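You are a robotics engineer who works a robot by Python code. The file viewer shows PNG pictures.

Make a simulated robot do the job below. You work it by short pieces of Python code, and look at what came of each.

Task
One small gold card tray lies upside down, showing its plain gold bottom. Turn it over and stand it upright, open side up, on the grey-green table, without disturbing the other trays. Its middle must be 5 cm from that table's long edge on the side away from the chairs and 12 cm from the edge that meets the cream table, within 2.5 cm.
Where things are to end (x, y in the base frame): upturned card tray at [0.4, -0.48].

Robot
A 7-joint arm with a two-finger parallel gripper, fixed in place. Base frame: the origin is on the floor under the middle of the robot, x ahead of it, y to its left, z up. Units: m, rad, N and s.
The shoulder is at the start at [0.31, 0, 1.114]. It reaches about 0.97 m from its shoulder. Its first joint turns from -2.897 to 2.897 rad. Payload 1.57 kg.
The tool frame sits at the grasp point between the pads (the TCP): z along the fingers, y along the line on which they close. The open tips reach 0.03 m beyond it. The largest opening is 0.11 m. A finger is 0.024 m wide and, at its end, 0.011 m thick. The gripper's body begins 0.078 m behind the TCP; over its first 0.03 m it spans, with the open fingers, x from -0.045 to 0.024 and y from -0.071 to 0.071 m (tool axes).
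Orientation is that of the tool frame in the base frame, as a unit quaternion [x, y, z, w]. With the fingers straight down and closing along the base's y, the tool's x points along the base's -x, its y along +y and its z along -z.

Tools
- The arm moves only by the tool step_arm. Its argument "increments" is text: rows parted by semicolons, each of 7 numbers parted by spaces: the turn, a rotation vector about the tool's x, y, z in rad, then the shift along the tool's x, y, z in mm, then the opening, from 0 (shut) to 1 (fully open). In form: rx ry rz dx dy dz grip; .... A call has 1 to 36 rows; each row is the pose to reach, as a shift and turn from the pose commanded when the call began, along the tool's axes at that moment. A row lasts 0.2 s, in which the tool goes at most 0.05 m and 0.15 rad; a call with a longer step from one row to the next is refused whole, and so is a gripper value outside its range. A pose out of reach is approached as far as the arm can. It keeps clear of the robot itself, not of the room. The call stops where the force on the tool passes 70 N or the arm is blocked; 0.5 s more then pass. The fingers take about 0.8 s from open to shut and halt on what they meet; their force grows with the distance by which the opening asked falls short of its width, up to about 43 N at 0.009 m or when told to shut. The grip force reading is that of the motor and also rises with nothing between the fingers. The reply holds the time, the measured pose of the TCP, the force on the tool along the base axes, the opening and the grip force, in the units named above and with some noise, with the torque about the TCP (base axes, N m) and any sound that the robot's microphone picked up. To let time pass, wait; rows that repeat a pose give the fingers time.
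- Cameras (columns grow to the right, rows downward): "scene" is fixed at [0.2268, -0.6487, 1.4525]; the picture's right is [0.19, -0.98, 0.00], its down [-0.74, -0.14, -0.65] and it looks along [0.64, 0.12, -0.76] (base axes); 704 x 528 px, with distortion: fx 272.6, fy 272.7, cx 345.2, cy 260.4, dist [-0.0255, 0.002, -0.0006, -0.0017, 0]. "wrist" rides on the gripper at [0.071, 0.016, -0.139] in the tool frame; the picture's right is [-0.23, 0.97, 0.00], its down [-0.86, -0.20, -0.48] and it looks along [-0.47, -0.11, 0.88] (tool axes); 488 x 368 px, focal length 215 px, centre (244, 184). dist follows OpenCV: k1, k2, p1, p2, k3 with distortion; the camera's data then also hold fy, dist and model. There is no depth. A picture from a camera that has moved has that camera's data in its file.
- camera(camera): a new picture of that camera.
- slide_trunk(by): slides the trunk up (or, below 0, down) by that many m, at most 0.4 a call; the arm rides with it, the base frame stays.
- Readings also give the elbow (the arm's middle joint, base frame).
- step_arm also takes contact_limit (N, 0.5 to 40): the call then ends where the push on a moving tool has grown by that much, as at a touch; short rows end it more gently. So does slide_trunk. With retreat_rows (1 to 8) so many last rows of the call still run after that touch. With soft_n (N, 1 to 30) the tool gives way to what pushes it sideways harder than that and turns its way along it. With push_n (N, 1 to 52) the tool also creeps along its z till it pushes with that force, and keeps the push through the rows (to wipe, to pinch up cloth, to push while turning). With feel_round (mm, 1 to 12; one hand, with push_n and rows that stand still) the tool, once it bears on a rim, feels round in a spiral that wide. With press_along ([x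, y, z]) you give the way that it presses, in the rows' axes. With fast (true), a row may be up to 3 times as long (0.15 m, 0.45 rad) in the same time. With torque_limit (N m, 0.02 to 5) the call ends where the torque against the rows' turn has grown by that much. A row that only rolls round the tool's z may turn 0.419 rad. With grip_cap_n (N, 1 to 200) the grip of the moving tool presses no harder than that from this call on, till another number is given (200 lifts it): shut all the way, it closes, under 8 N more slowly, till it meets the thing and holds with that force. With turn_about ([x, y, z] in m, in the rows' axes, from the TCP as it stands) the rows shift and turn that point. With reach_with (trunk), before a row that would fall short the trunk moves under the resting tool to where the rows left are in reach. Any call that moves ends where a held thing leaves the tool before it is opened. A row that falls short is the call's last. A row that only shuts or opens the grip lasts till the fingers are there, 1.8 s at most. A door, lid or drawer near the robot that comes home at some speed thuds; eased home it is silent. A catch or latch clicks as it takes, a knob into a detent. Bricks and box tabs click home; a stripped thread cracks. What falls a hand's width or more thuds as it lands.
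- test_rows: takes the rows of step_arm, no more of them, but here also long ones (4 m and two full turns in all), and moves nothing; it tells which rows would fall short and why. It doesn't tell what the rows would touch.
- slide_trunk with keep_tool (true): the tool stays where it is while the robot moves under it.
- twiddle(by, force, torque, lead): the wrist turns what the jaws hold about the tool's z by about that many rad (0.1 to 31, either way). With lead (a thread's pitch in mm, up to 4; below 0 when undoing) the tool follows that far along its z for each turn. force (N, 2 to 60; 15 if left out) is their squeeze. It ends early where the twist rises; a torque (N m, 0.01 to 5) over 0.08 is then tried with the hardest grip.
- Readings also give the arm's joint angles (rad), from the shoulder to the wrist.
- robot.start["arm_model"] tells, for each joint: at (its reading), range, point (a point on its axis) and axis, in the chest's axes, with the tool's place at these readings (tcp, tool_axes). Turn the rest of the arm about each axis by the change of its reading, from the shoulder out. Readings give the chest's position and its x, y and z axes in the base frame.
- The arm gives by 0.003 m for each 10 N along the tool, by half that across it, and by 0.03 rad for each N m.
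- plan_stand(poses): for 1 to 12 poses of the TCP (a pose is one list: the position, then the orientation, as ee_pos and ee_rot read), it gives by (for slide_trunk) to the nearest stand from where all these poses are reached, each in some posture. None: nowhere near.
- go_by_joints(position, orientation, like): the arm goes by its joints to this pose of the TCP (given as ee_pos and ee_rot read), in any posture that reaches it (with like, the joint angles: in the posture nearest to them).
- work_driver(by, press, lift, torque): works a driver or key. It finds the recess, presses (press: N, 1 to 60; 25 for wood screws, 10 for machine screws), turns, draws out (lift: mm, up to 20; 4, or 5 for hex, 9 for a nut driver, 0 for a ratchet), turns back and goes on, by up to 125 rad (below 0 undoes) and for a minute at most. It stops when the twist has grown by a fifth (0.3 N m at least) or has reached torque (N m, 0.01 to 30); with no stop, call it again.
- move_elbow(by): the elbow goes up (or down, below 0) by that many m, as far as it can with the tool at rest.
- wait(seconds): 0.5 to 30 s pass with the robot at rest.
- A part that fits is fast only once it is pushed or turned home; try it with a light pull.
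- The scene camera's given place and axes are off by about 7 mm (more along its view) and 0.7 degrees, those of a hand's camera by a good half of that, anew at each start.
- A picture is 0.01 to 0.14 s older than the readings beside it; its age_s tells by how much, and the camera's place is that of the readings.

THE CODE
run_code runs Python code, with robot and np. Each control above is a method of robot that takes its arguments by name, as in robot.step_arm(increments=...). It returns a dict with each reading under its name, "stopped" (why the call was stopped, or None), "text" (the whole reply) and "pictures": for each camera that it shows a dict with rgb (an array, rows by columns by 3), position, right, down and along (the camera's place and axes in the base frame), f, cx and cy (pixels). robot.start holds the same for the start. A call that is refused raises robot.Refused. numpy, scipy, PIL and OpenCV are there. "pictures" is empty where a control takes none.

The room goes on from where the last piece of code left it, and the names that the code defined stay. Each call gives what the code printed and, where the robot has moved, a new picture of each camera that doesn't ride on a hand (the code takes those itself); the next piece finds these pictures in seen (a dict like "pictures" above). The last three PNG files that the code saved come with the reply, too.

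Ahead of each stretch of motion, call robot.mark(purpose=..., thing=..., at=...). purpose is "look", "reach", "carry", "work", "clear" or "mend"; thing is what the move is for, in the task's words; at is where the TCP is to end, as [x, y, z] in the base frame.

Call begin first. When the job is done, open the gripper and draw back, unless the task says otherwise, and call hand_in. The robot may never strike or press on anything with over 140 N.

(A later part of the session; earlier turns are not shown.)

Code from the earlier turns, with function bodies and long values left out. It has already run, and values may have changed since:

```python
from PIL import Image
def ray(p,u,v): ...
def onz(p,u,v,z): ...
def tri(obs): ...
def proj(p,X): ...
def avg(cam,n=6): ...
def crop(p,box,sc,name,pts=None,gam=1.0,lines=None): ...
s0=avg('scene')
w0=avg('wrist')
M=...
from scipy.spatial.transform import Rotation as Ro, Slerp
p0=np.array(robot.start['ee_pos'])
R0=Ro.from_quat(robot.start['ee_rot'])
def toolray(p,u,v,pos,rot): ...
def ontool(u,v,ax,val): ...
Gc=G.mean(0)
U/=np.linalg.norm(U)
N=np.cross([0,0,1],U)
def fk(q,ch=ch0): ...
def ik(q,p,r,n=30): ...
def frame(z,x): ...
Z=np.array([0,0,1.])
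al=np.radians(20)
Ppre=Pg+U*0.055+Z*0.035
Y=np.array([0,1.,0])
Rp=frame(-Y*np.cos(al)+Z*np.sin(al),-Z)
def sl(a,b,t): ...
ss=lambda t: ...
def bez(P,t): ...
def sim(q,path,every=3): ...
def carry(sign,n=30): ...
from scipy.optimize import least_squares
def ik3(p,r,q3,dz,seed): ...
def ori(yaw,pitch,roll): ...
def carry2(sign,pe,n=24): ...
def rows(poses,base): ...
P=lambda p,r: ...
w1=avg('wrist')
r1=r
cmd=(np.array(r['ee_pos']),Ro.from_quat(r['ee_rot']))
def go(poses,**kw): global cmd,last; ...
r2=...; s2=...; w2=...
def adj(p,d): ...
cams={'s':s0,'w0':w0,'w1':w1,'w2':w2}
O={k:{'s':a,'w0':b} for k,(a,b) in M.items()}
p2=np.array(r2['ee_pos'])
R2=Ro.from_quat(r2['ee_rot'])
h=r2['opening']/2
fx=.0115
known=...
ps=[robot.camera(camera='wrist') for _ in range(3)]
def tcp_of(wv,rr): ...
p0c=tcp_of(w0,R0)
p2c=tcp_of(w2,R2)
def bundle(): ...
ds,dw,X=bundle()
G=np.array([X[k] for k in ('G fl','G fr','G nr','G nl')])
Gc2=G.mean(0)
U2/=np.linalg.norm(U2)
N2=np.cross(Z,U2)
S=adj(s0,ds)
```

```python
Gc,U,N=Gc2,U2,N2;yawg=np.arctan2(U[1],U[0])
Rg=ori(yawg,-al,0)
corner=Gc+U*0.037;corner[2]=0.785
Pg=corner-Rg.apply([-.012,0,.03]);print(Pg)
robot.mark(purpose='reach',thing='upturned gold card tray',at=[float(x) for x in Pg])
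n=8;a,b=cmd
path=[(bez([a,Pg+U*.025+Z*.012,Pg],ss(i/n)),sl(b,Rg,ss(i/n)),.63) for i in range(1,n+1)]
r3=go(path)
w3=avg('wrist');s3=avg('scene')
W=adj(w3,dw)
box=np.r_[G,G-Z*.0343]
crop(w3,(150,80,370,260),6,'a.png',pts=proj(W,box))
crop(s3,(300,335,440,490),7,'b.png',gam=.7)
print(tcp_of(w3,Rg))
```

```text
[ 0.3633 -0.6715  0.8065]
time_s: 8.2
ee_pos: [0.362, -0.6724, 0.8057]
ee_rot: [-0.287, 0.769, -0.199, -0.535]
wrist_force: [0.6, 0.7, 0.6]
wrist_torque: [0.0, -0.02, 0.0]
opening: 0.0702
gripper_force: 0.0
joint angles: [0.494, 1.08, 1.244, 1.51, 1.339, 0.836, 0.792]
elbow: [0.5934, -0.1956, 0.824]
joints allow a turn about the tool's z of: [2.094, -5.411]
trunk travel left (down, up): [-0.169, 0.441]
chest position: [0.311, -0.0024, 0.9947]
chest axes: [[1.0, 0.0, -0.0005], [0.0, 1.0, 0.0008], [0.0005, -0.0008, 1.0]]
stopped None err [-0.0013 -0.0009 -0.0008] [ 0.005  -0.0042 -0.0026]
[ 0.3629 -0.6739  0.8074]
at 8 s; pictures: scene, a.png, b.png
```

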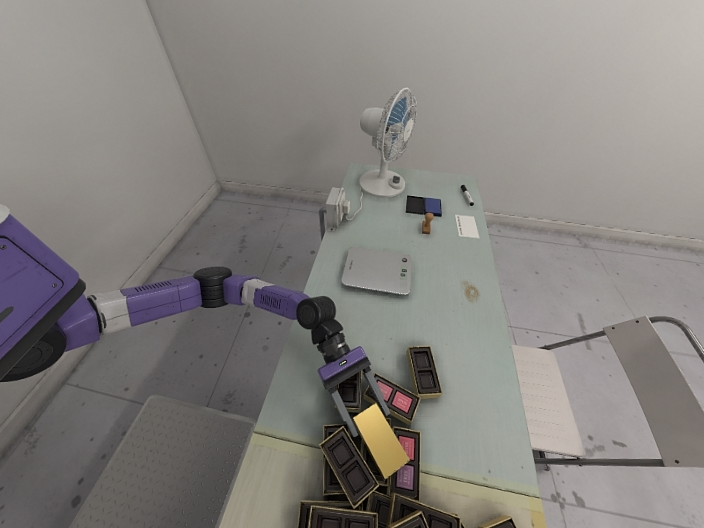

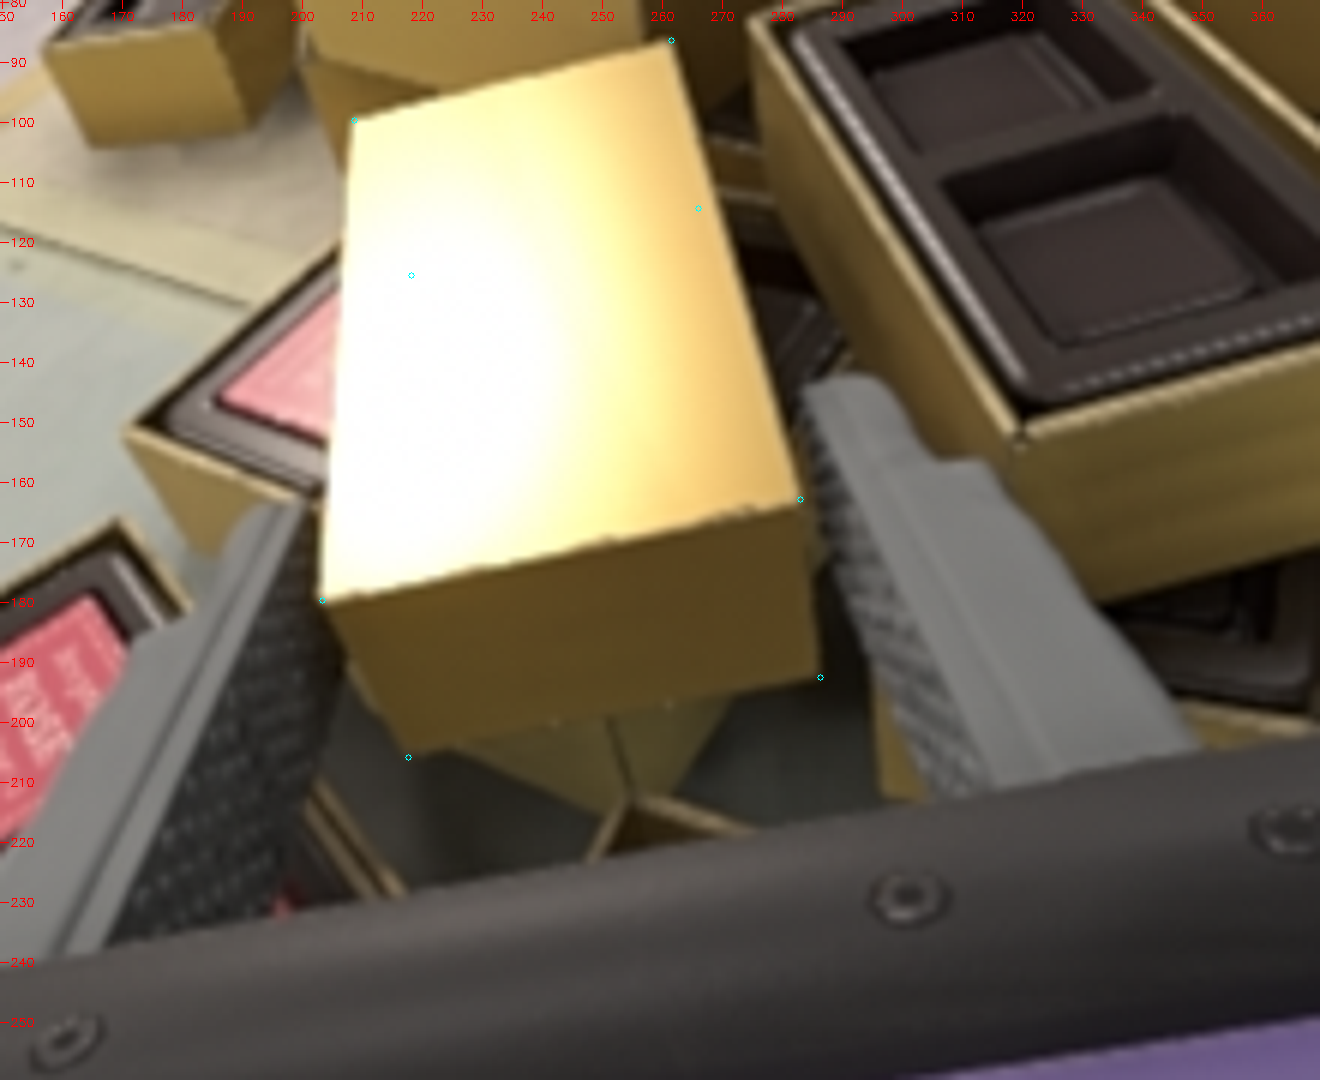

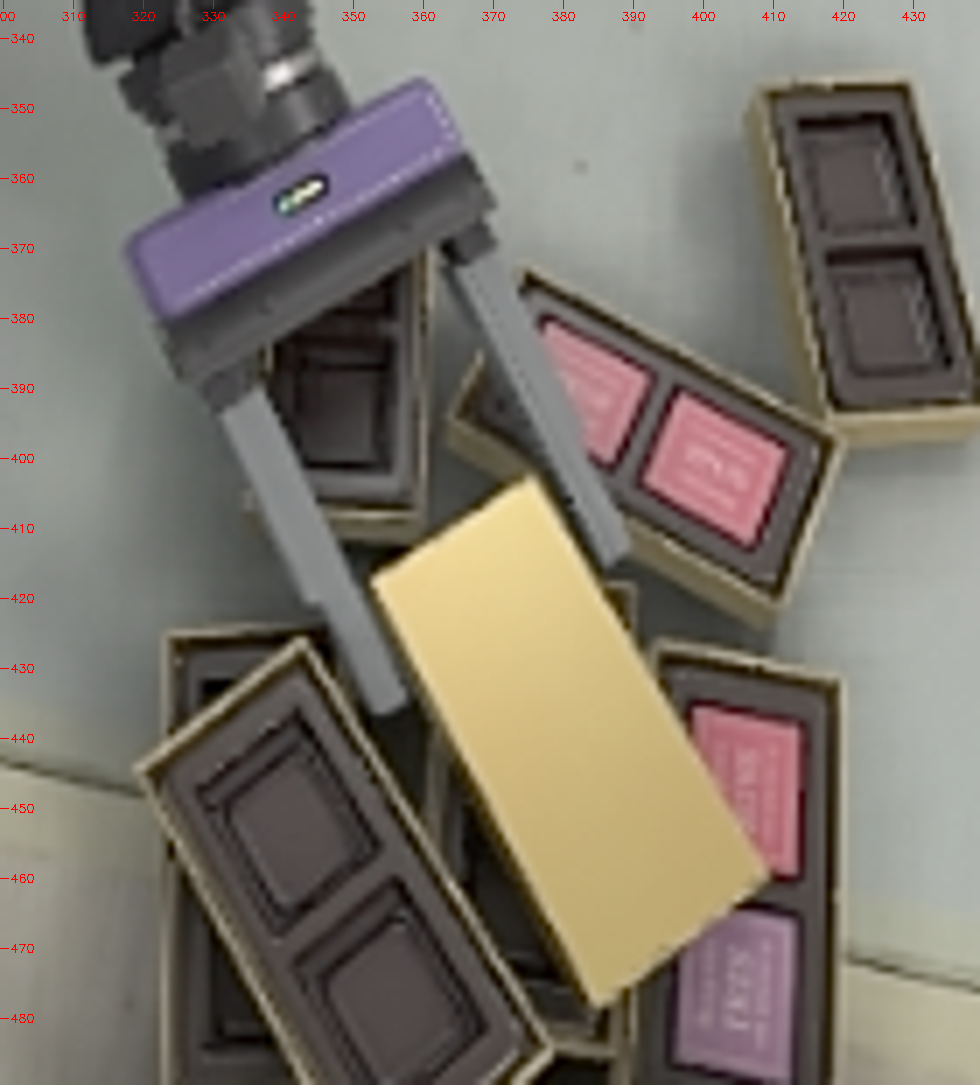

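```python
r=go([(Pg,Rg,0)],grip_cap_n=15)
w4=avg('wrist')
Tc=Rg.inv().apply(Gc-Z*.0171-Pg);Pp=np.array([.402,-.479,.7483+.0171])-Rp.apply(Tc);print(Pp)
if .05<r['opening']<.063:
    robot.mark(purpose='carry',thing='upturned gold card tray',at=[float(x) for x in Pp])
    n=5
    r=go([(Pg+Z*.06*ss(i/n),Rg,0) for i in range(1,n+1)])
w5=avg('wrist');s5=avg('scene')
crop(w4,(150,70,370,260),4,'a.png',pts=proj(W,box))
crop(w5,(150,70,370,260),4,'b.png',pts=proj(W,box))
```

```text
time_s: 9.9
ee_pos: [0.3624, -0.672, 0.8058]
ee_rot: [-0.287, 0.768, -0.2, -0.537]
wrist_force: [-0.3, -0.1, -0.4]
mean force: [0.21, -0.06, 0.25]
wrist_torque: [0.03, 0.02, 0.02]
opening: 0.0576
gripper_force: 12.7
joint angles: [0.492, 1.075, 1.243, 1.511, 1.337, 0.834, 0.796]
elbow: [0.5925, -0.1938, 0.8225]
joints allow a turn about the tool's z of: [2.094, -5.411]
trunk travel left (down, up): [-0.169, 0.441]
chest position: [0.311, -0.0024, 0.9947]
chest axes: [[1.0, 0.0, -0.0005], [0.0, 1.0, 0.0007], [0.0005, -0.0007, 1.0]]
stopped None err [-0.0009 -0.0005 -0.0007] [ 0.0019 -0.0006 -0.0018]
[ 0.402  -0.4179  0.7588]
time_s: 11.2
ee_pos: [0.3632, -0.6716, 0.8671]
ee_rot: [-0.286, 0.768, -0.202, -0.536]
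wrist_force: [-0.8, -0.4, -0.5]
wrist_torque: [0.02, -0.01, 0.01]
opening: 0.0565
gripper_force: 12.7
joint angles: [0.503, 1.164, 1.194, 1.546, 1.333, 0.86, 0.689]
elbow: [0.6038, -0.2018, 0.8561]
joints allow a turn about the tool's z of: [2.269, -5.236]
trunk travel left (down, up): [-0.169, 0.441]
chest position: [0.311, -0.0024, 0.9946]
chest axes: [[1.0, 0.0, -0.0005], [0.0, 1.0, 0.0007], [0.0005, -0.0007, 1.0]]
stopped None err [-0.0001 -0.0001  0.0006] [-0.0017 -0.0037 -0.0008]
at 11 s; pictures: scene, a.png, b.png
```

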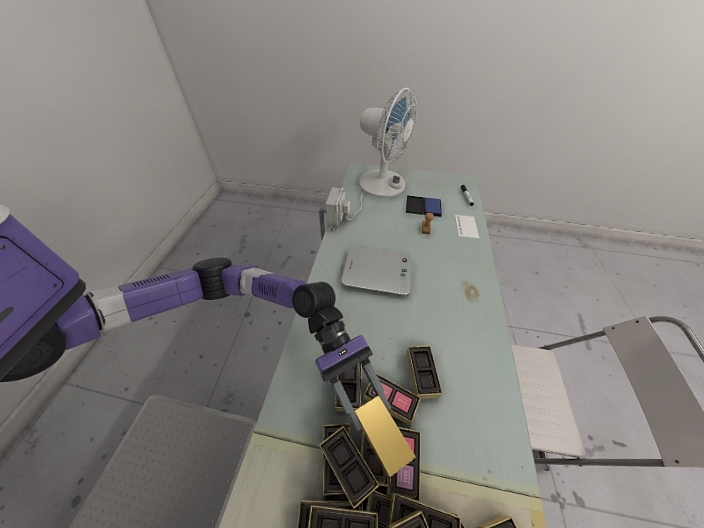

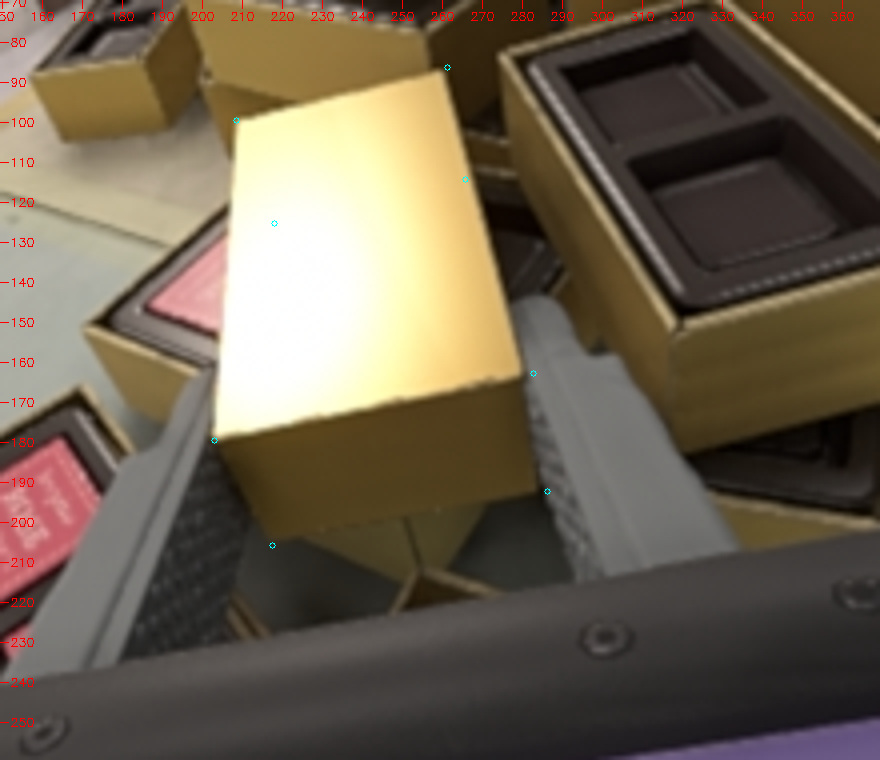

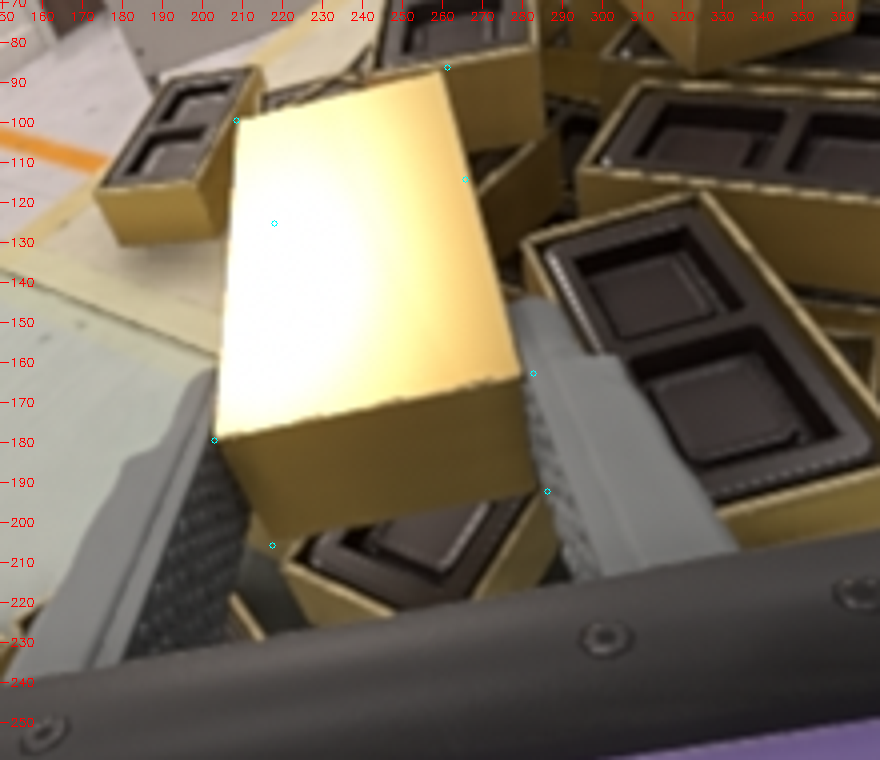

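```python
import itertools
def boxpts(lo,hi,n=5): return np.array(list(itertools.product(*[np.linspace(a,b,n) for a,b in zip(lo,hi)])))
trayT=Rg.inv().apply(box-Pg)
parts={'tray':trayT,'body':boxpts([-.045,-.075,-.125],[.026,.075,-.078]),'cam':boxpts([.045,-.01,-.185],[.11,.05,-.125]),'wrist':boxpts([-.055,-.055,-.30],[.055,.055,-.125])}
obst=[(np.array([-1,-1.1,.60]),np.array([1.8,-.428,.749])),(np.array([.1,-.85,.7]),np.array([.56,-.585,.784])),(np.array([-.2,-.85,.7]),np.array([.33,-.585,.818]))]
def clear(p,r):
    o={}
    for k,v in parts.items():
        Q=p+r.apply(v);o[k]=round(min(np.linalg.norm(np.maximum(0,np.maximum(lo-Q,Q-hi)),axis=1).min() for lo,hi in obst),3)
    return [float(x) for x in o.values()]
Pp=np.array([.402,-.478,.7483+.0171])-Rp.apply(Tc)
a,b=cmd
def trap(t,r=.15):
    t=np.clip(t,0,1);v=1/(1-r)
    return v*t*t/(2*r) if t<r else (1-v*(1-t)**2/(2*r) if t>1-r else v*(t-r/2))
def carry3(pe,n=32):
    out=[]
    for i in range(1,n+1):
        t=i/n
        out.append((bez([a,a+np.array([.01,.07,.09]),Pp+Z*.16,Pp+Z*.02],trap(t)),ori(yawg+(np.pi/2-yawg)*trap(t/.92),-al+2*al*ss(t/pe),-np.pi*trap(t/.94,.1)),0))
    return out
for pe in (.5,.7,.94):
    c=carry3(pe)
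    print(pe,max((x[1].inv()*y[1]).magnitude() for x,y in zip(c,c[1:])),np.min([clear(p,r) for p,r,g in c],0))
    print(robot.test_rows(increments=rows(c+[(Pp,Rp,0),(Pp+Y*.06,Rp,1),(Pp+Y*.09+Z*.04,Rp,1)],cmd))['text'])
    sim(r['joint angles'],[(p+Z*.12,rr,g) for p,rr,g in c],4)
```

```text
0.5 0.13917016621905964 [0.019 0.039 0.04  0.043]
would fall short: row 34, 35 (row 34: joint 3 at its end (1 is at the shoulder); short by 0.017 m and 0.0 rad; another posture of the arm reaches the last pose; with reach_with the robot looks for a place from which the rows are in reach)
3 [0.43 1.11 1.22 1.66 1.36 0.74 0.35] elb [ 0.612 -0.176  0.958] wr [ 0.533 -0.492  1.059] tcp [ 0.365 -0.657  1.002]
7 [ 0.26  0.98  1.3   1.9   1.49  0.47 -0.21] elb [ 0.613 -0.117  0.911] wr [ 0.52  -0.424  1.026] tcp [ 0.371 -0.616  1.026]
11 [ 0.09  0.75  1.39  2.08  1.63  0.3  -0.64] elb [ 0.572 -0.06   0.842] wr [ 0.496 -0.363  0.978] tcp [ 0.379 -0.568  1.035]
15 [-0.15  0.48  1.5   2.23  1.79  0.34 -1.04] elb [ 0.492 -0.011  0.778] wr [ 0.472 -0.306  0.946] tcp [ 0.386 -0.518  1.029]
19 [-0.71  0.29  1.94  2.36  1.92  0.44 -1.44] elb [0.405 0.035 0.746] wr [ 0.449 -0.251  0.925] tcp [ 0.393 -0.473  1.008]
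23 [-1.08  0.41  2.39  2.41  2.02  0.22 -1.89] elb [0.394 0.101 0.755] wr [ 0.424 -0.211  0.889] tcp [ 0.399 -0.438  0.972]
27 [-1.02  0.57  2.51  2.36  1.86 -0.11 -2.09] elb [0.424 0.144 0.778] wr [ 0.404 -0.191  0.84 ] tcp [ 0.402 -0.419  0.923]
31 [-0.87  0.66  2.49  2.3   1.91 -0.29 -2.25] elb [0.464 0.146 0.796] wr [ 0.402 -0.189  0.816] tcp [ 0.402 -0.417  0.899]
0.7 0.13317255873848943 [0.019 0.04  0.041 0.049]
would fall short: row 34, 35 (row 34: joint 3 at its end (1 is at the shoulder); short by 0.017 m and 0.0 rad; another posture of the arm reaches the last pose; with reach_with the robot looks for a place from which the rows are in reach)
3 [0.43 1.15 1.24 1.66 1.38 0.75 0.3 ] elb [ 0.617 -0.18   0.972] wr [ 0.531 -0.494  1.071] tcp [ 0.365 -0.657  1.002]
7 [ 0.26  1.11  1.33  1.92  1.6   0.53 -0.43] elb [ 0.636 -0.124  0.955] wr [ 0.518 -0.426  1.061] tcp [ 0.371 -0.616  1.026]
11 [ 0.11  0.86  1.33  2.14  1.96  0.49 -1.08] elb [ 0.6   -0.069  0.874] wr [ 0.499 -0.357  1.026] tcp [ 0.379 -0.568  1.035]
15 [-0.09  0.48  1.38  2.29  2.06  0.54 -1.34] elb [ 0.496 -0.021  0.781] wr [ 0.475 -0.298  0.978] tcp [ 0.386 -0.518  1.029]
19 [-0.75  0.25  1.95  2.38  1.96  0.5  -1.47] elb [0.394 0.029 0.742] wr [ 0.45 -0.25  0.93] tcp [ 0.393 -0.473  1.008]
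23 [-1.08  0.41  2.39  2.41  2.02  0.23 -1.88] elb [0.393 0.101 0.755] wr [ 0.424 -0.211  0.889] tcp [ 0.399 -0.438  0.972]
27 [-1.02  0.57  2.51  2.36  1.85 -0.11 -2.08] elb [0.425 0.144 0.779] wr [ 0.404 -0.191  0.84 ] tcp [ 0.402 -0.419  0.923]
31 [-0.86  0.66  2.49  2.3   1.91 -0.29 -2.24] elb [0.465 0.146 0.796] wr [ 0.402 -0.189  0.816] tcp [ 0.402 -0.417  0.899]
0.94 0.13156124227344382 [0.019 0.053 0.062 0.071]
would fall short: row 34, 35 (row 34: joint 3 at its end (1 is at the shoulder); short by 0.017 m and 0.0 rad; another posture of the arm reaches the last pose; with reach_with the robot looks for a place from which the rows are in reach)
3 [0.43 1.17 1.24 1.66 1.39 0.76 0.28] elb [ 0.619 -0.182  0.979] wr [ 0.53  -0.495  1.077] tcp [ 0.365 -0.657  1.002]
7 [ 0.27  1.18  1.34  1.92  1.63  0.58 -0.51] elb [ 0.644 -0.13   0.979] wr [ 0.516 -0.429  1.081] tcp [ 0.371 -0.616  1.026]
11 [ 0.13  0.98  1.32  2.16  2.01  0.61 -1.25] elb [ 0.625 -0.079  0.911] wr [ 0.499 -0.358  1.061] tcp [ 0.379 -0.568  1.035]
15 [-0.01  0.61  1.31  2.35  2.21  0.71 -1.63] elb [ 0.539 -0.033  0.809] wr [ 0.477 -0.293  1.021] tcp [ 0.386 -0.518  1.029]
19 [-0.58  0.17  1.71  2.46  2.17  0.8  -1.69] elb [0.381 0.002 0.739] wr [ 0.452 -0.24   0.967] tcp [ 0.393 -0.473  1.008]
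23 [-1.1   0.4   2.37  2.46  2.26  0.34 -2.13] elb [0.39  0.097 0.753] wr [ 0.425 -0.205  0.906] tcp [ 0.399 -0.438  0.972]
27 [-1.12  0.54  2.56  2.36  2.11 -0.03 -2.32] elb [0.402 0.143 0.772] wr [ 0.404 -0.19   0.843] tcp [ 0.402 -0.419  0.923]
31 [-0.98  0.61  2.53  2.3   2.09 -0.21 -2.4 ] elb [0.437 0.149 0.785] wr [ 0.402 -0.189  0.816] tcp [ 0.402 -0.417  0.899]
at 11 s; pictures: scene
```

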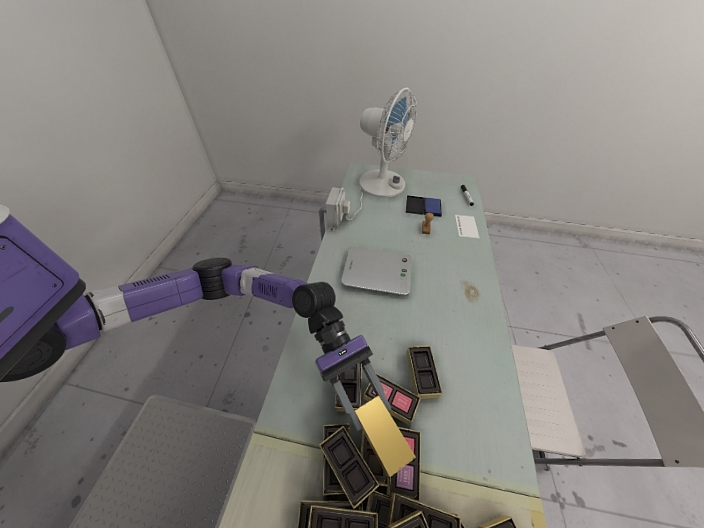

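```python
c=carry3(.7)
t=robot.test_rows(increments=rows(c+[(Pp,Rp,0),(Pp+Y*.025+Z*.03,Rp,1),(Pp+np.array([.02,.04,.08]),ori(np.pi/2-.15,al*.7,-np.pi),1)],cmd))['text'];print(t)
if 'every row' in t:
    r=go(c)
    w6=avg('wrist');s6=avg('scene')
    crop(w6,(0,0,488,368),3,'a.png',pts=proj(W,box),gam=.7)
    crop(s6,(200,325,400,460),6,'b.png',gam=.7,pts=proj(S,cmd[0]+cmd[1].apply(trayT)))
```

```text
every row is in reach
time_s: 18.1
ee_pos: [0.4016, -0.4166, 0.7794]
ee_rot: [0.406, 0.405, -0.578, 0.581]
wrist_force: [0.2, -0.3, 0.4]
wrist_torque: [0.0, -0.03, -0.02]
opening: 0.0564
gripper_force: 12.3
joint angles: [-0.89, 0.649, 2.496, 2.309, 1.908, -0.265, -2.227]
elbow: [0.4571, 0.1451, 0.6695]
joints allow a turn about the tool's z of: [5.585, -0.873]
trunk travel left (down, up): [-0.169, 0.441]
chest position: [0.3109, -0.0016, 0.995]
chest axes: [[1.0, 0.0, -0.0004], [0.0, 1.0, -0.0001], [0.0004, 0.0001, 1.0]]
stopped None err [-0.0004  0.0003  0.0006] [-0.0006 -0.0036  0.0027]
at 18 s; pictures: scene, a.png, b.png
```

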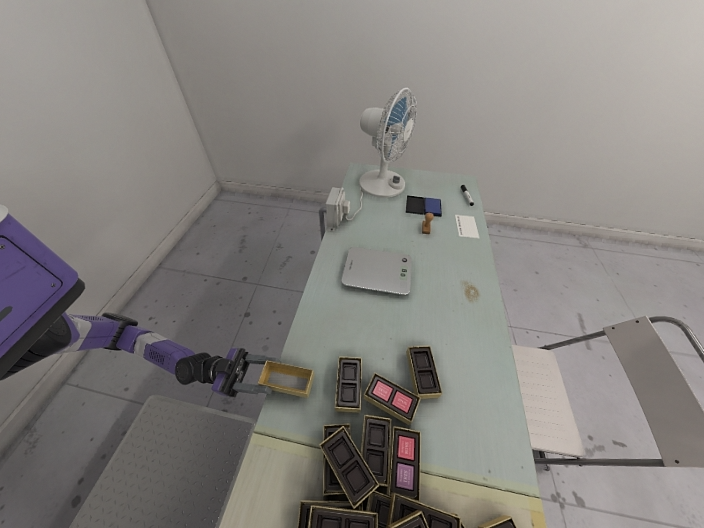

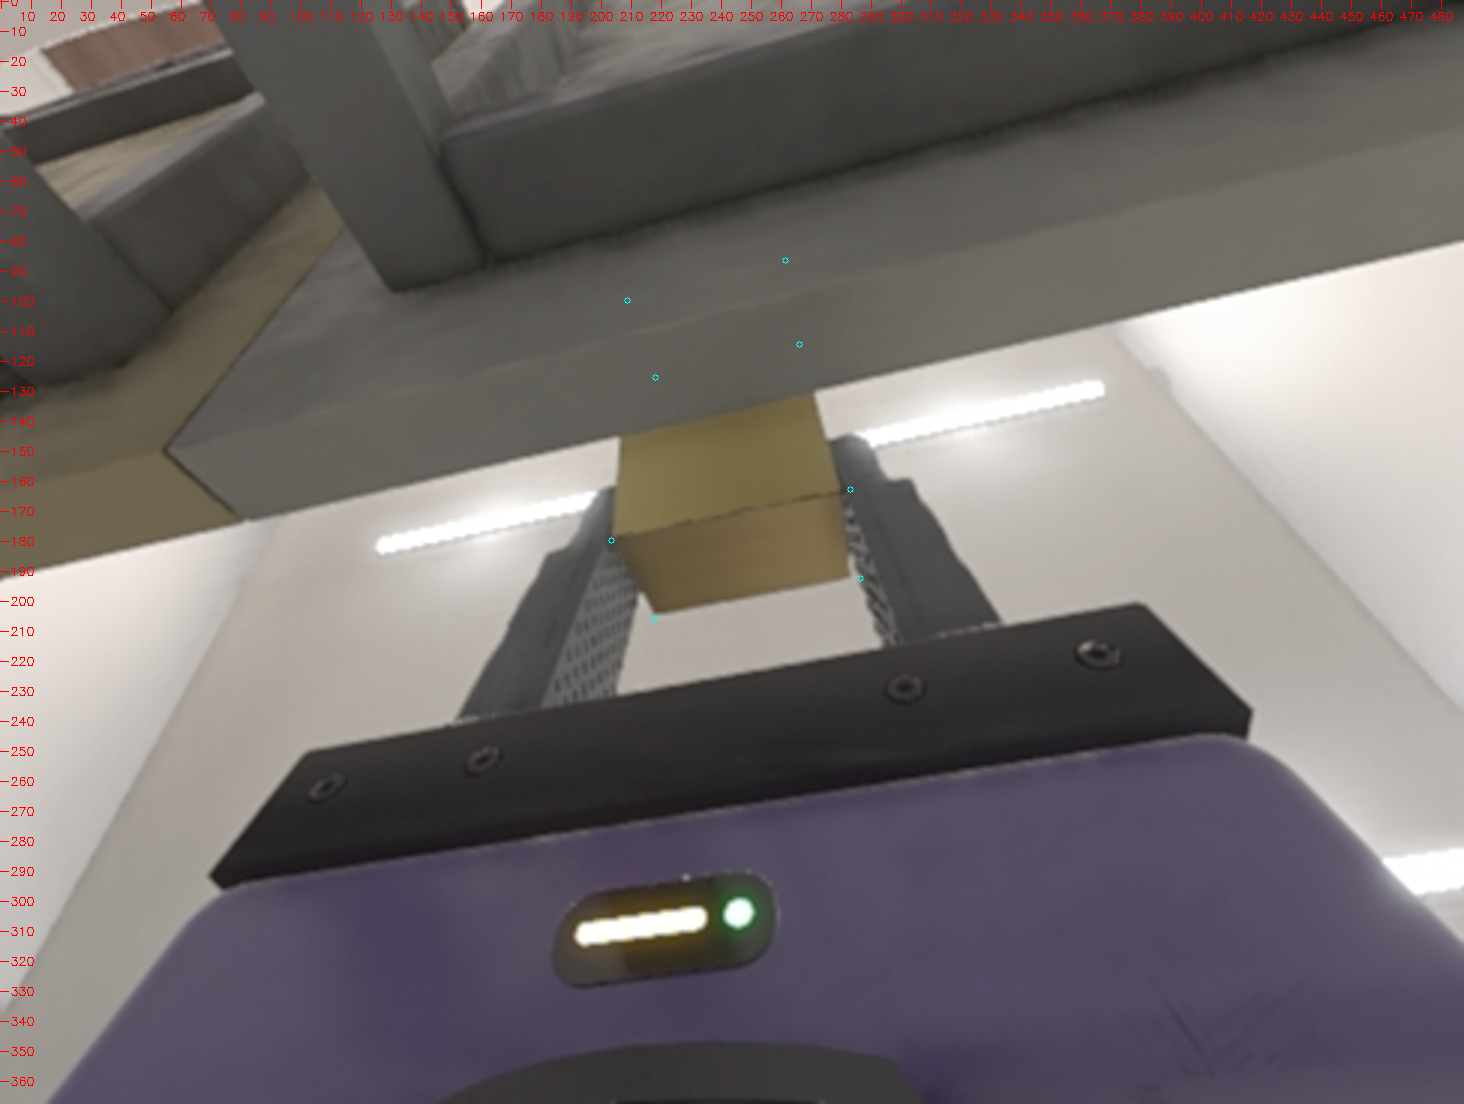

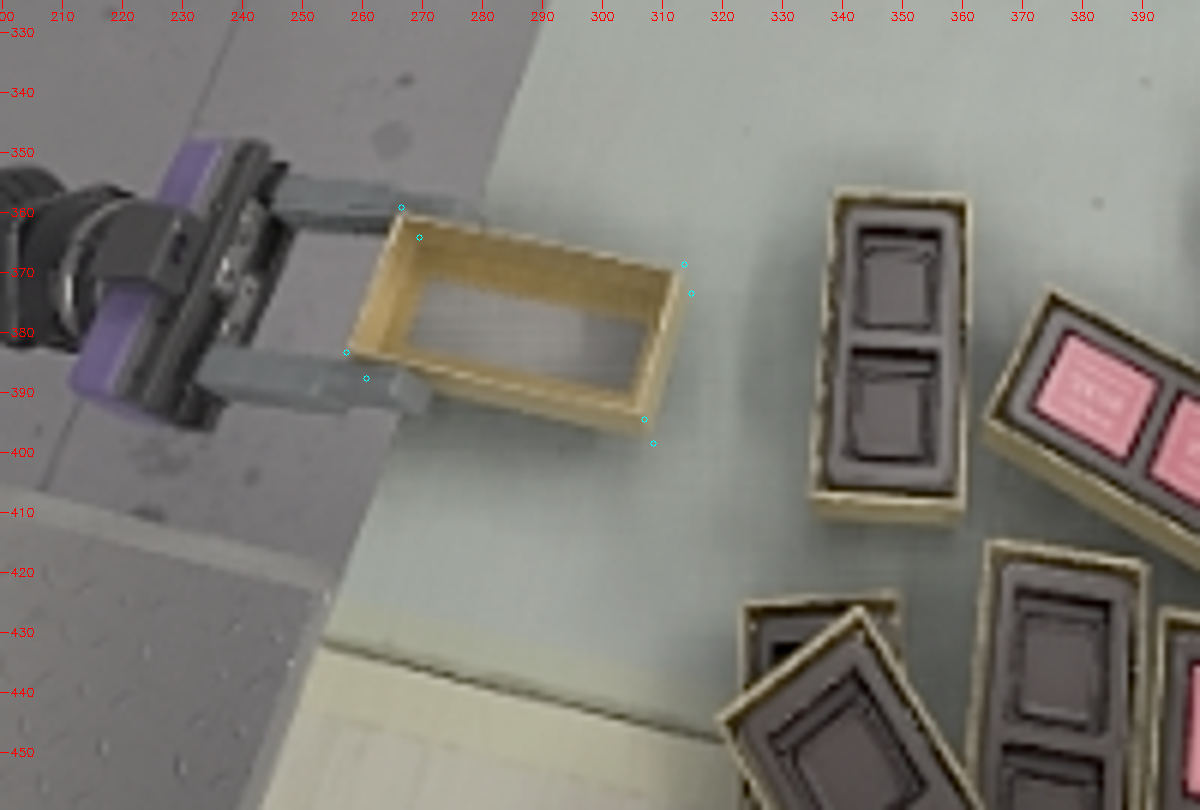

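```python
W6=adj(w6,dw)
for uv in [(80,173),(240,137.5),(400,100.5)]:
    o,d=ray(W6,*uv);print(o+d*(-.4295-o[1])/d[1])
r=go([(Pp+Z*dz,Rp,0) for dz in (.016,.011,.007,.004,.002,.001,0,-.001,-.002,-.003,-.004)],contact_limit=2.5)
w7=avg('wrist');s7=avg('scene')
crop(w7,(150,110,350,250),6,'a.png',gam=.7)
crop(s7,(200,325,400,460),6,'b.png',gam=.7)
```

```text
[ 0.2879 -0.4295  0.7465]
[ 0.4098 -0.4295  0.7477]
[ 0.5125 -0.4295  0.7477]
time_s: 20.2
ee_pos: [0.402, -0.4156, 0.7618]
ee_rot: [0.406, 0.405, -0.578, 0.58]
wrist_force: [0.2, -1.2, 0.7]
wrist_torque: [-0.09, 0.02, 0.01]
opening: 0.0564
gripper_force: 12.3
joint angles: [-0.815, 0.689, 2.496, 2.26, 1.962, -0.363, -2.293]
elbow: [0.4761, 0.1409, 0.68]
joints allow a turn about the tool's z of: [5.585, -0.873]
trunk travel left (down, up): [-0.17, 0.44]
chest position: [0.3109, -0.0016, 0.9949]
chest axes: [[1.0, 0.0, -0.0004], [0.0, 1.0, -0.0001], [0.0004, 0.0001, 1.0]]
stopped in row 8: the force on the tool changed by as much as was asked; the commanded pose now lies on the row's line, as far along as the tool got
stopped stopped in row 8: the force on the tool changed by as much as was asked; the commanded pose now lies on the row's line, as far along as the tool got err [0.     0.0013 0.007 ] [ 0.0002 -0.0028  0.0015]
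at 20 s; pictures: scene, a.png, b.png
```

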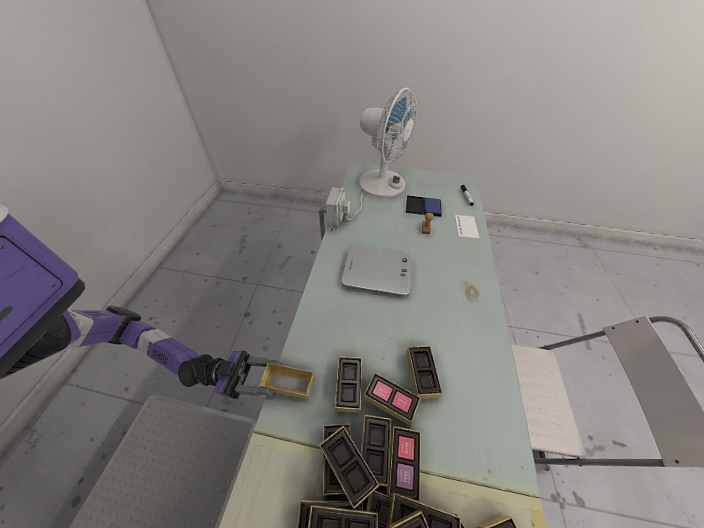

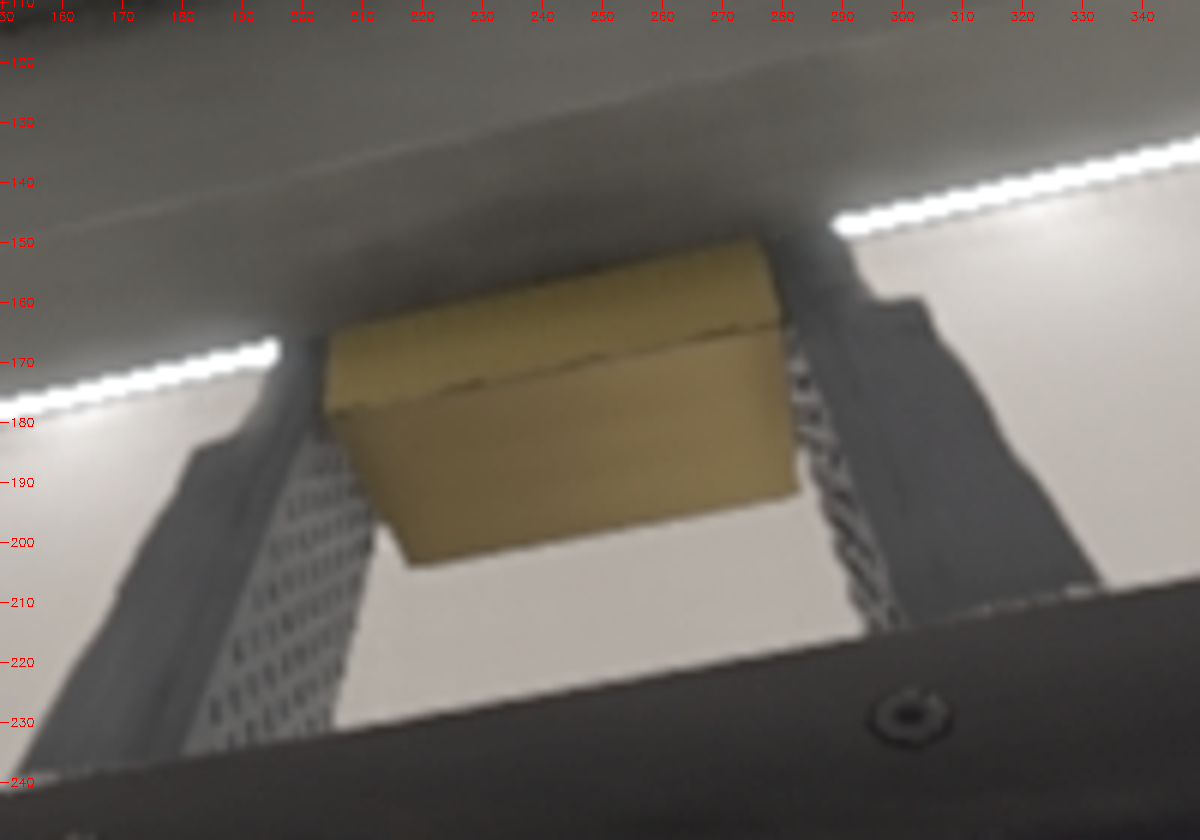

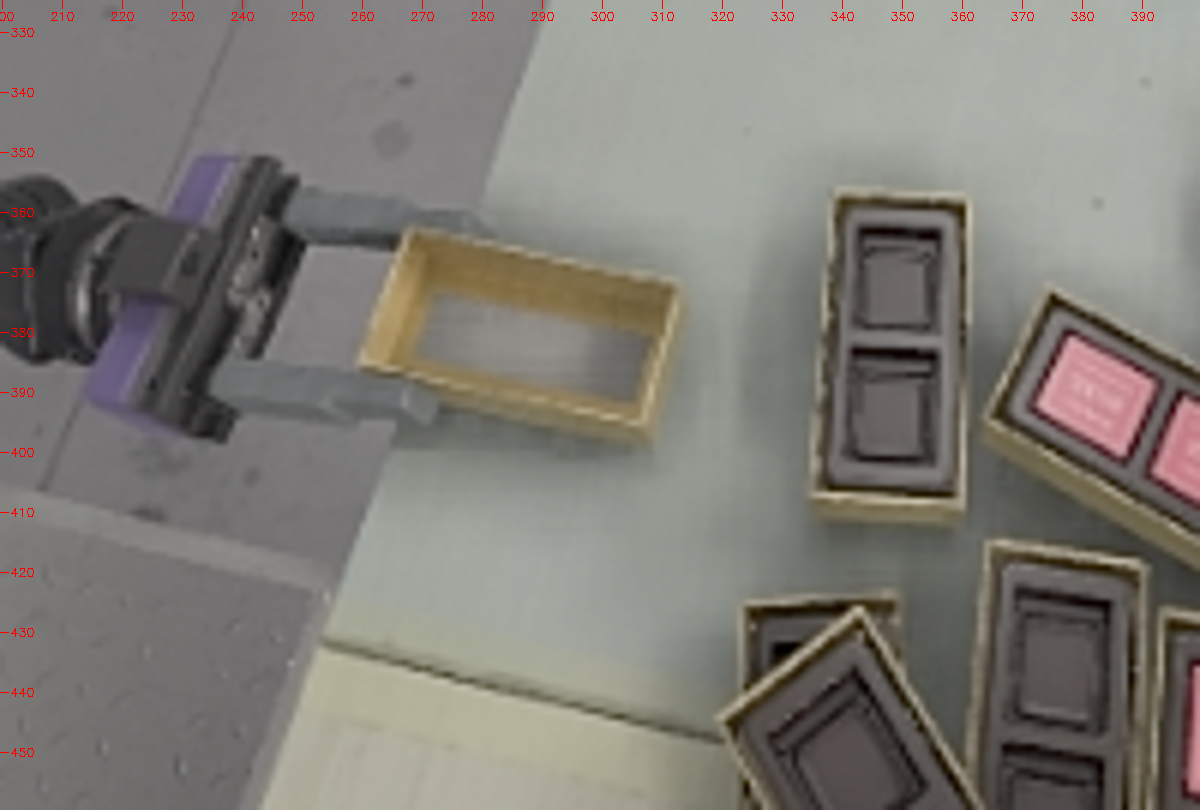

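```python
a,b=cmd
end=a+np.array([.035,.055,.12]);Re=ori(np.pi/2-.25,al*.5,-np.pi)
n=8
ret=[(bez([a,a+np.array([0,.035,.04]),end],ss(i/n)),sl(b,Re,ss(i/n)**2),1) for i in range(1,n+1)]
t=robot.test_rows(increments=rows([(a,b,1)]+ret,cmd))['text'];print(t,np.min([clear(p,r) for p,r,g in ret],0))
if 'every row' in t:
    robot.mark(purpose='clear',thing='upturned gold card tray',at=[float(x) for x in end])
    r=go([(a,b,1)]+ret)
    s8=avg('scene');w8=avg('wrist')
    crop(s8,(200,325,400,460),6,'b.png',gam=.7)
    Image.fromarray(np.hstack([s0['rgb'][320:528,230:530],s8['rgb'][320:528,230:530],np.clip(3*np.abs(s8['rgb'].astype(int)-s0['rgb']),0,255).astype(np.uint8)[320:528,230:530]])).resize((1800,416)).save('c.png')
    crop(w8,(0,0,488,368),2,'a.png',gam=.7)
```

```text
would fall short: row 8, 9 (row 8: joint 4 at its end (1 is at the shoulder); short by 0.011 m and 0.035 rad; the last pose is in reach with the trunk moved by 0.05 m; with reach_with the robot looks for a place from which the rows are in reach) [0.006 0.08  0.095 0.114]
at 20 s; pictures: scene
```

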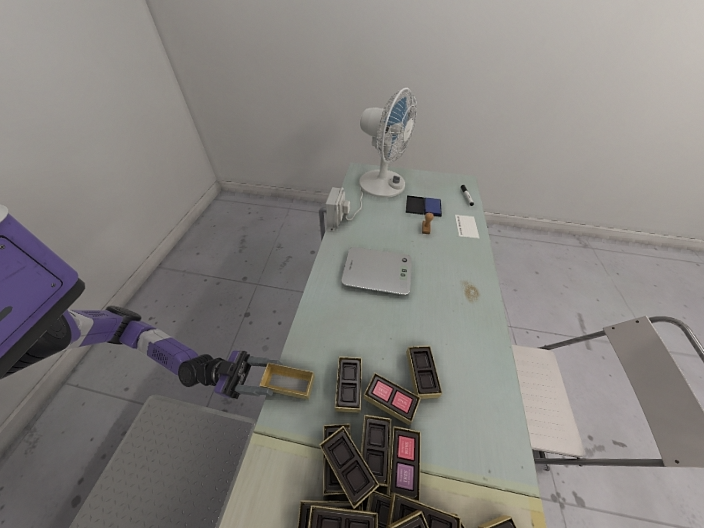

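```python
for off,Re in (([.035,.045,.12],ori(np.pi/2-.2,al,-np.pi)),([.03,.04,.105],ori(np.pi/2-.15,al,-np.pi)),([.02,.04,.085],ori(np.pi/2-.15,al*.8,-np.pi))):
    end=a+np.array(off)
    ret=[(bez([a,a+np.array([0,.03,.045]),end],ss(i/n)),sl(b,Re,ss(i/n)**2),1) for i in range(1,n+1)]
    t=robot.test_rows(increments=rows([(a,b,1)]+ret,cmd))['text'];print(off,t)
    if 'every row' in t:break
if 'every row' in t:
    robot.mark(purpose='clear',thing='upturned gold card tray',at=[float(x) for x in end])
    r=go([(a,b,1)]+ret)
    s8=avg('scene');w8=avg('wrist')
    crop(s8,(200,325,400,460),6,'b.png',gam=.7)
    Image.fromarray(np.hstack([s0['rgb'][320:528,230:530],s8['rgb'][320:528,230:530],np.clip(3*np.abs(s8['rgb'].astype(int)-s0['rgb']),0,255).astype(np.uint8)[320:528,230:530]])).resize((1800,416)).save('c.png')
    crop(w8,(0,0,488,368),2,'a.png',gam=.7)
```

```text
[0.035, 0.045, 0.12] every row is in reach
time_s: 23.1
ee_pos: [0.4365, -0.3723, 0.8834]
ee_rot: [-0.445, -0.365, 0.634, -0.517]
wrist_force: [0.0, -0.4, 0.0]
wrist_torque: [-0.02, -0.03, -0.02]
opening: 0.1102
gripper_force: 0.0
joint angles: [-0.733, 0.991, 2.147, 2.513, 1.791, -0.199, -2.557]
elbow: [0.5603, 0.1812, 0.7651]
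joints allow a turn about the tool's z of: [6.283, -0.524]
trunk travel left (down, up): [-0.17, 0.44]
chest position: [0.3103, 0.0004, 0.993]
chest axes: [[1.0, 0.0, -0.0005], [0.0, 1.0, -0.0002], [0.0005, 0.0002, 1.0]]
stopped None err [-0.0005 -0.0017  0.0016] [ 0.0049  0.0017 -0.0007]
at 23 s; pictures: scene, b.png, c.png, a.png
```

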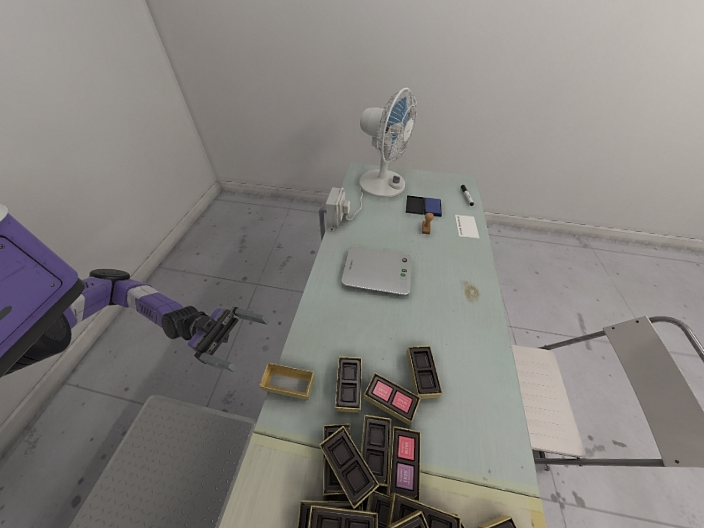

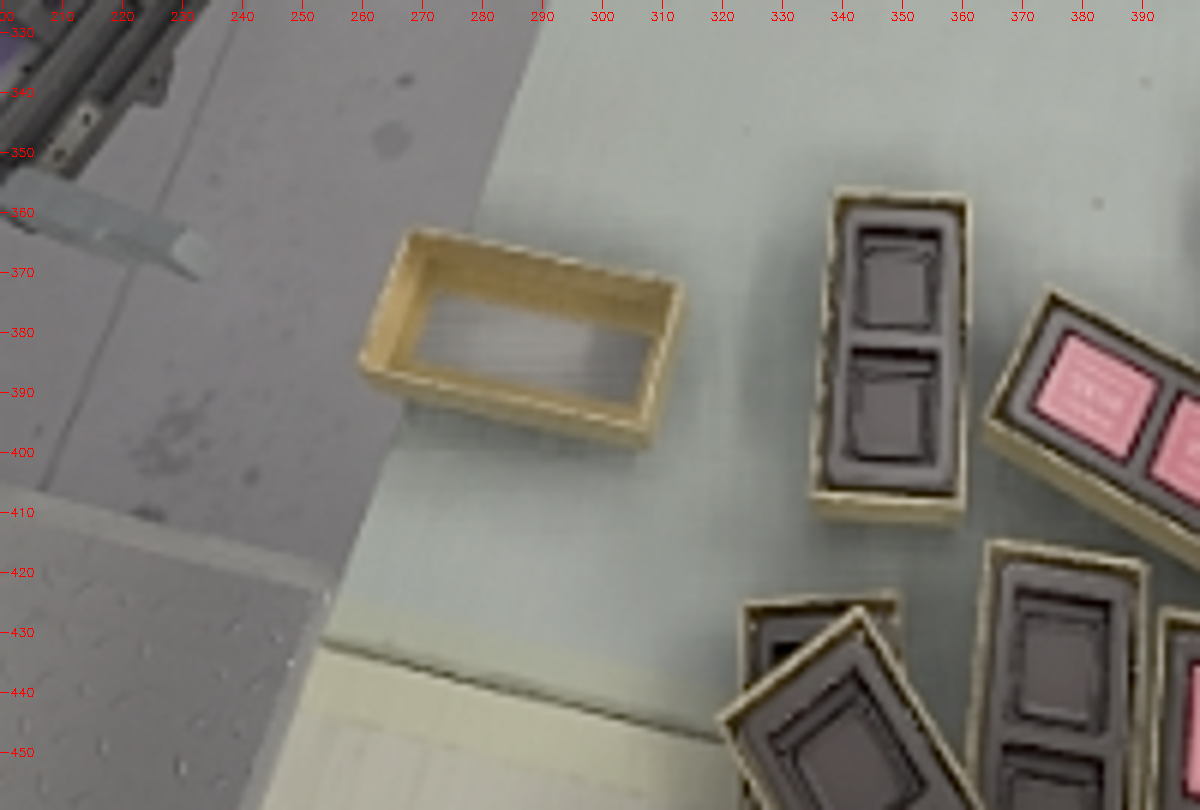

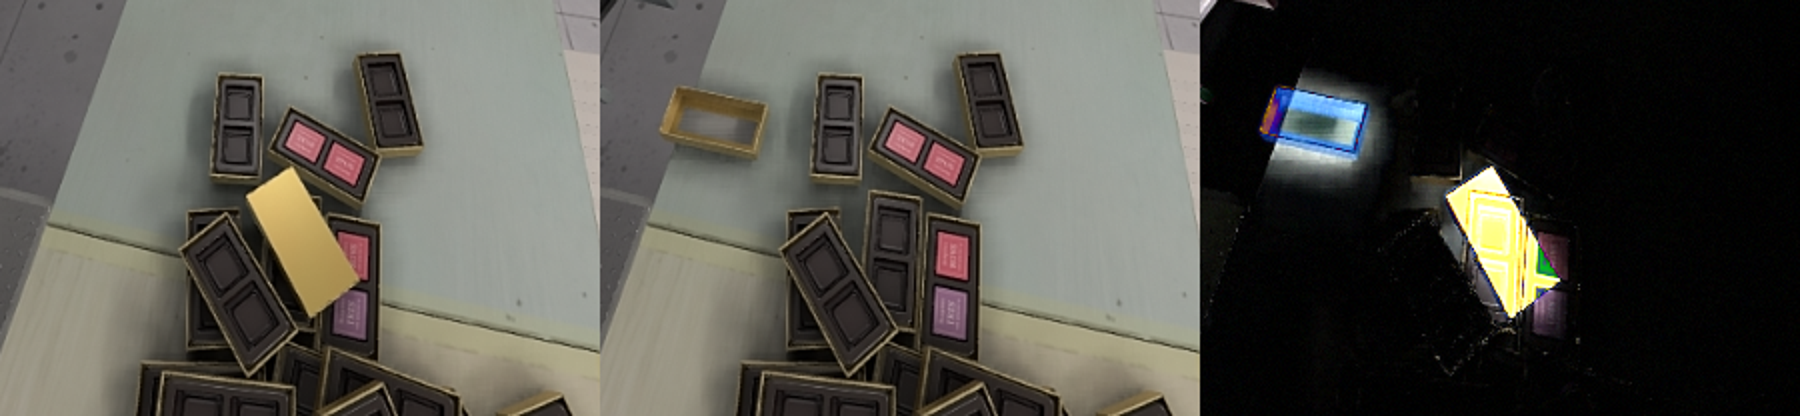

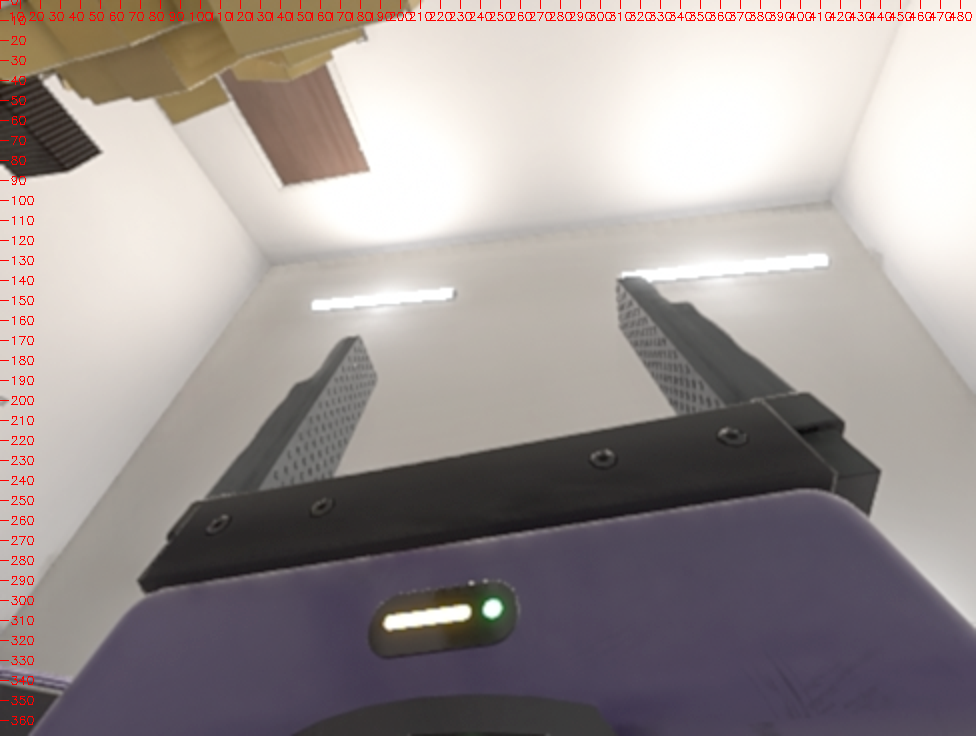

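```python
T=np.array([onz(S,u,v,.783) for u,v in [(267.7,362.5),(313.7,371.5),(306.7,396.3),(259.3,385.5)]]);m=T.mean(0)
e=np.array([onz(S,u,v,.749) for u,v in [(253.5,431),(266,396),(280,358),(291,326)]])
print(T,m,e)
print('from long edge',e[:,1].mean()-m[1],'from seam',m[0]-onz(S,287,439.7,.749)[0])
```

```text
[[ 0.4298 -0.4168  0.783 ]
 [ 0.4311 -0.5367  0.783 ]
 [ 0.3725 -0.5359  0.783 ]
 [ 0.3733 -0.4176  0.783 ]] [ 0.4017 -0.4767  0.783 ] [[ 0.2843 -0.4315  0.749 ]
 [ 0.3609 -0.4316  0.749 ]
 [ 0.4581 -0.4328  0.749 ]
 [ 0.5539 -0.4317  0.749 ]]
from long edge 0.04480111725004898 from seam 0.11839269570263672
at 23 s; pictures: none, as the robot has not moved
```

Request:
hand_in()

```text
Handed in.
```

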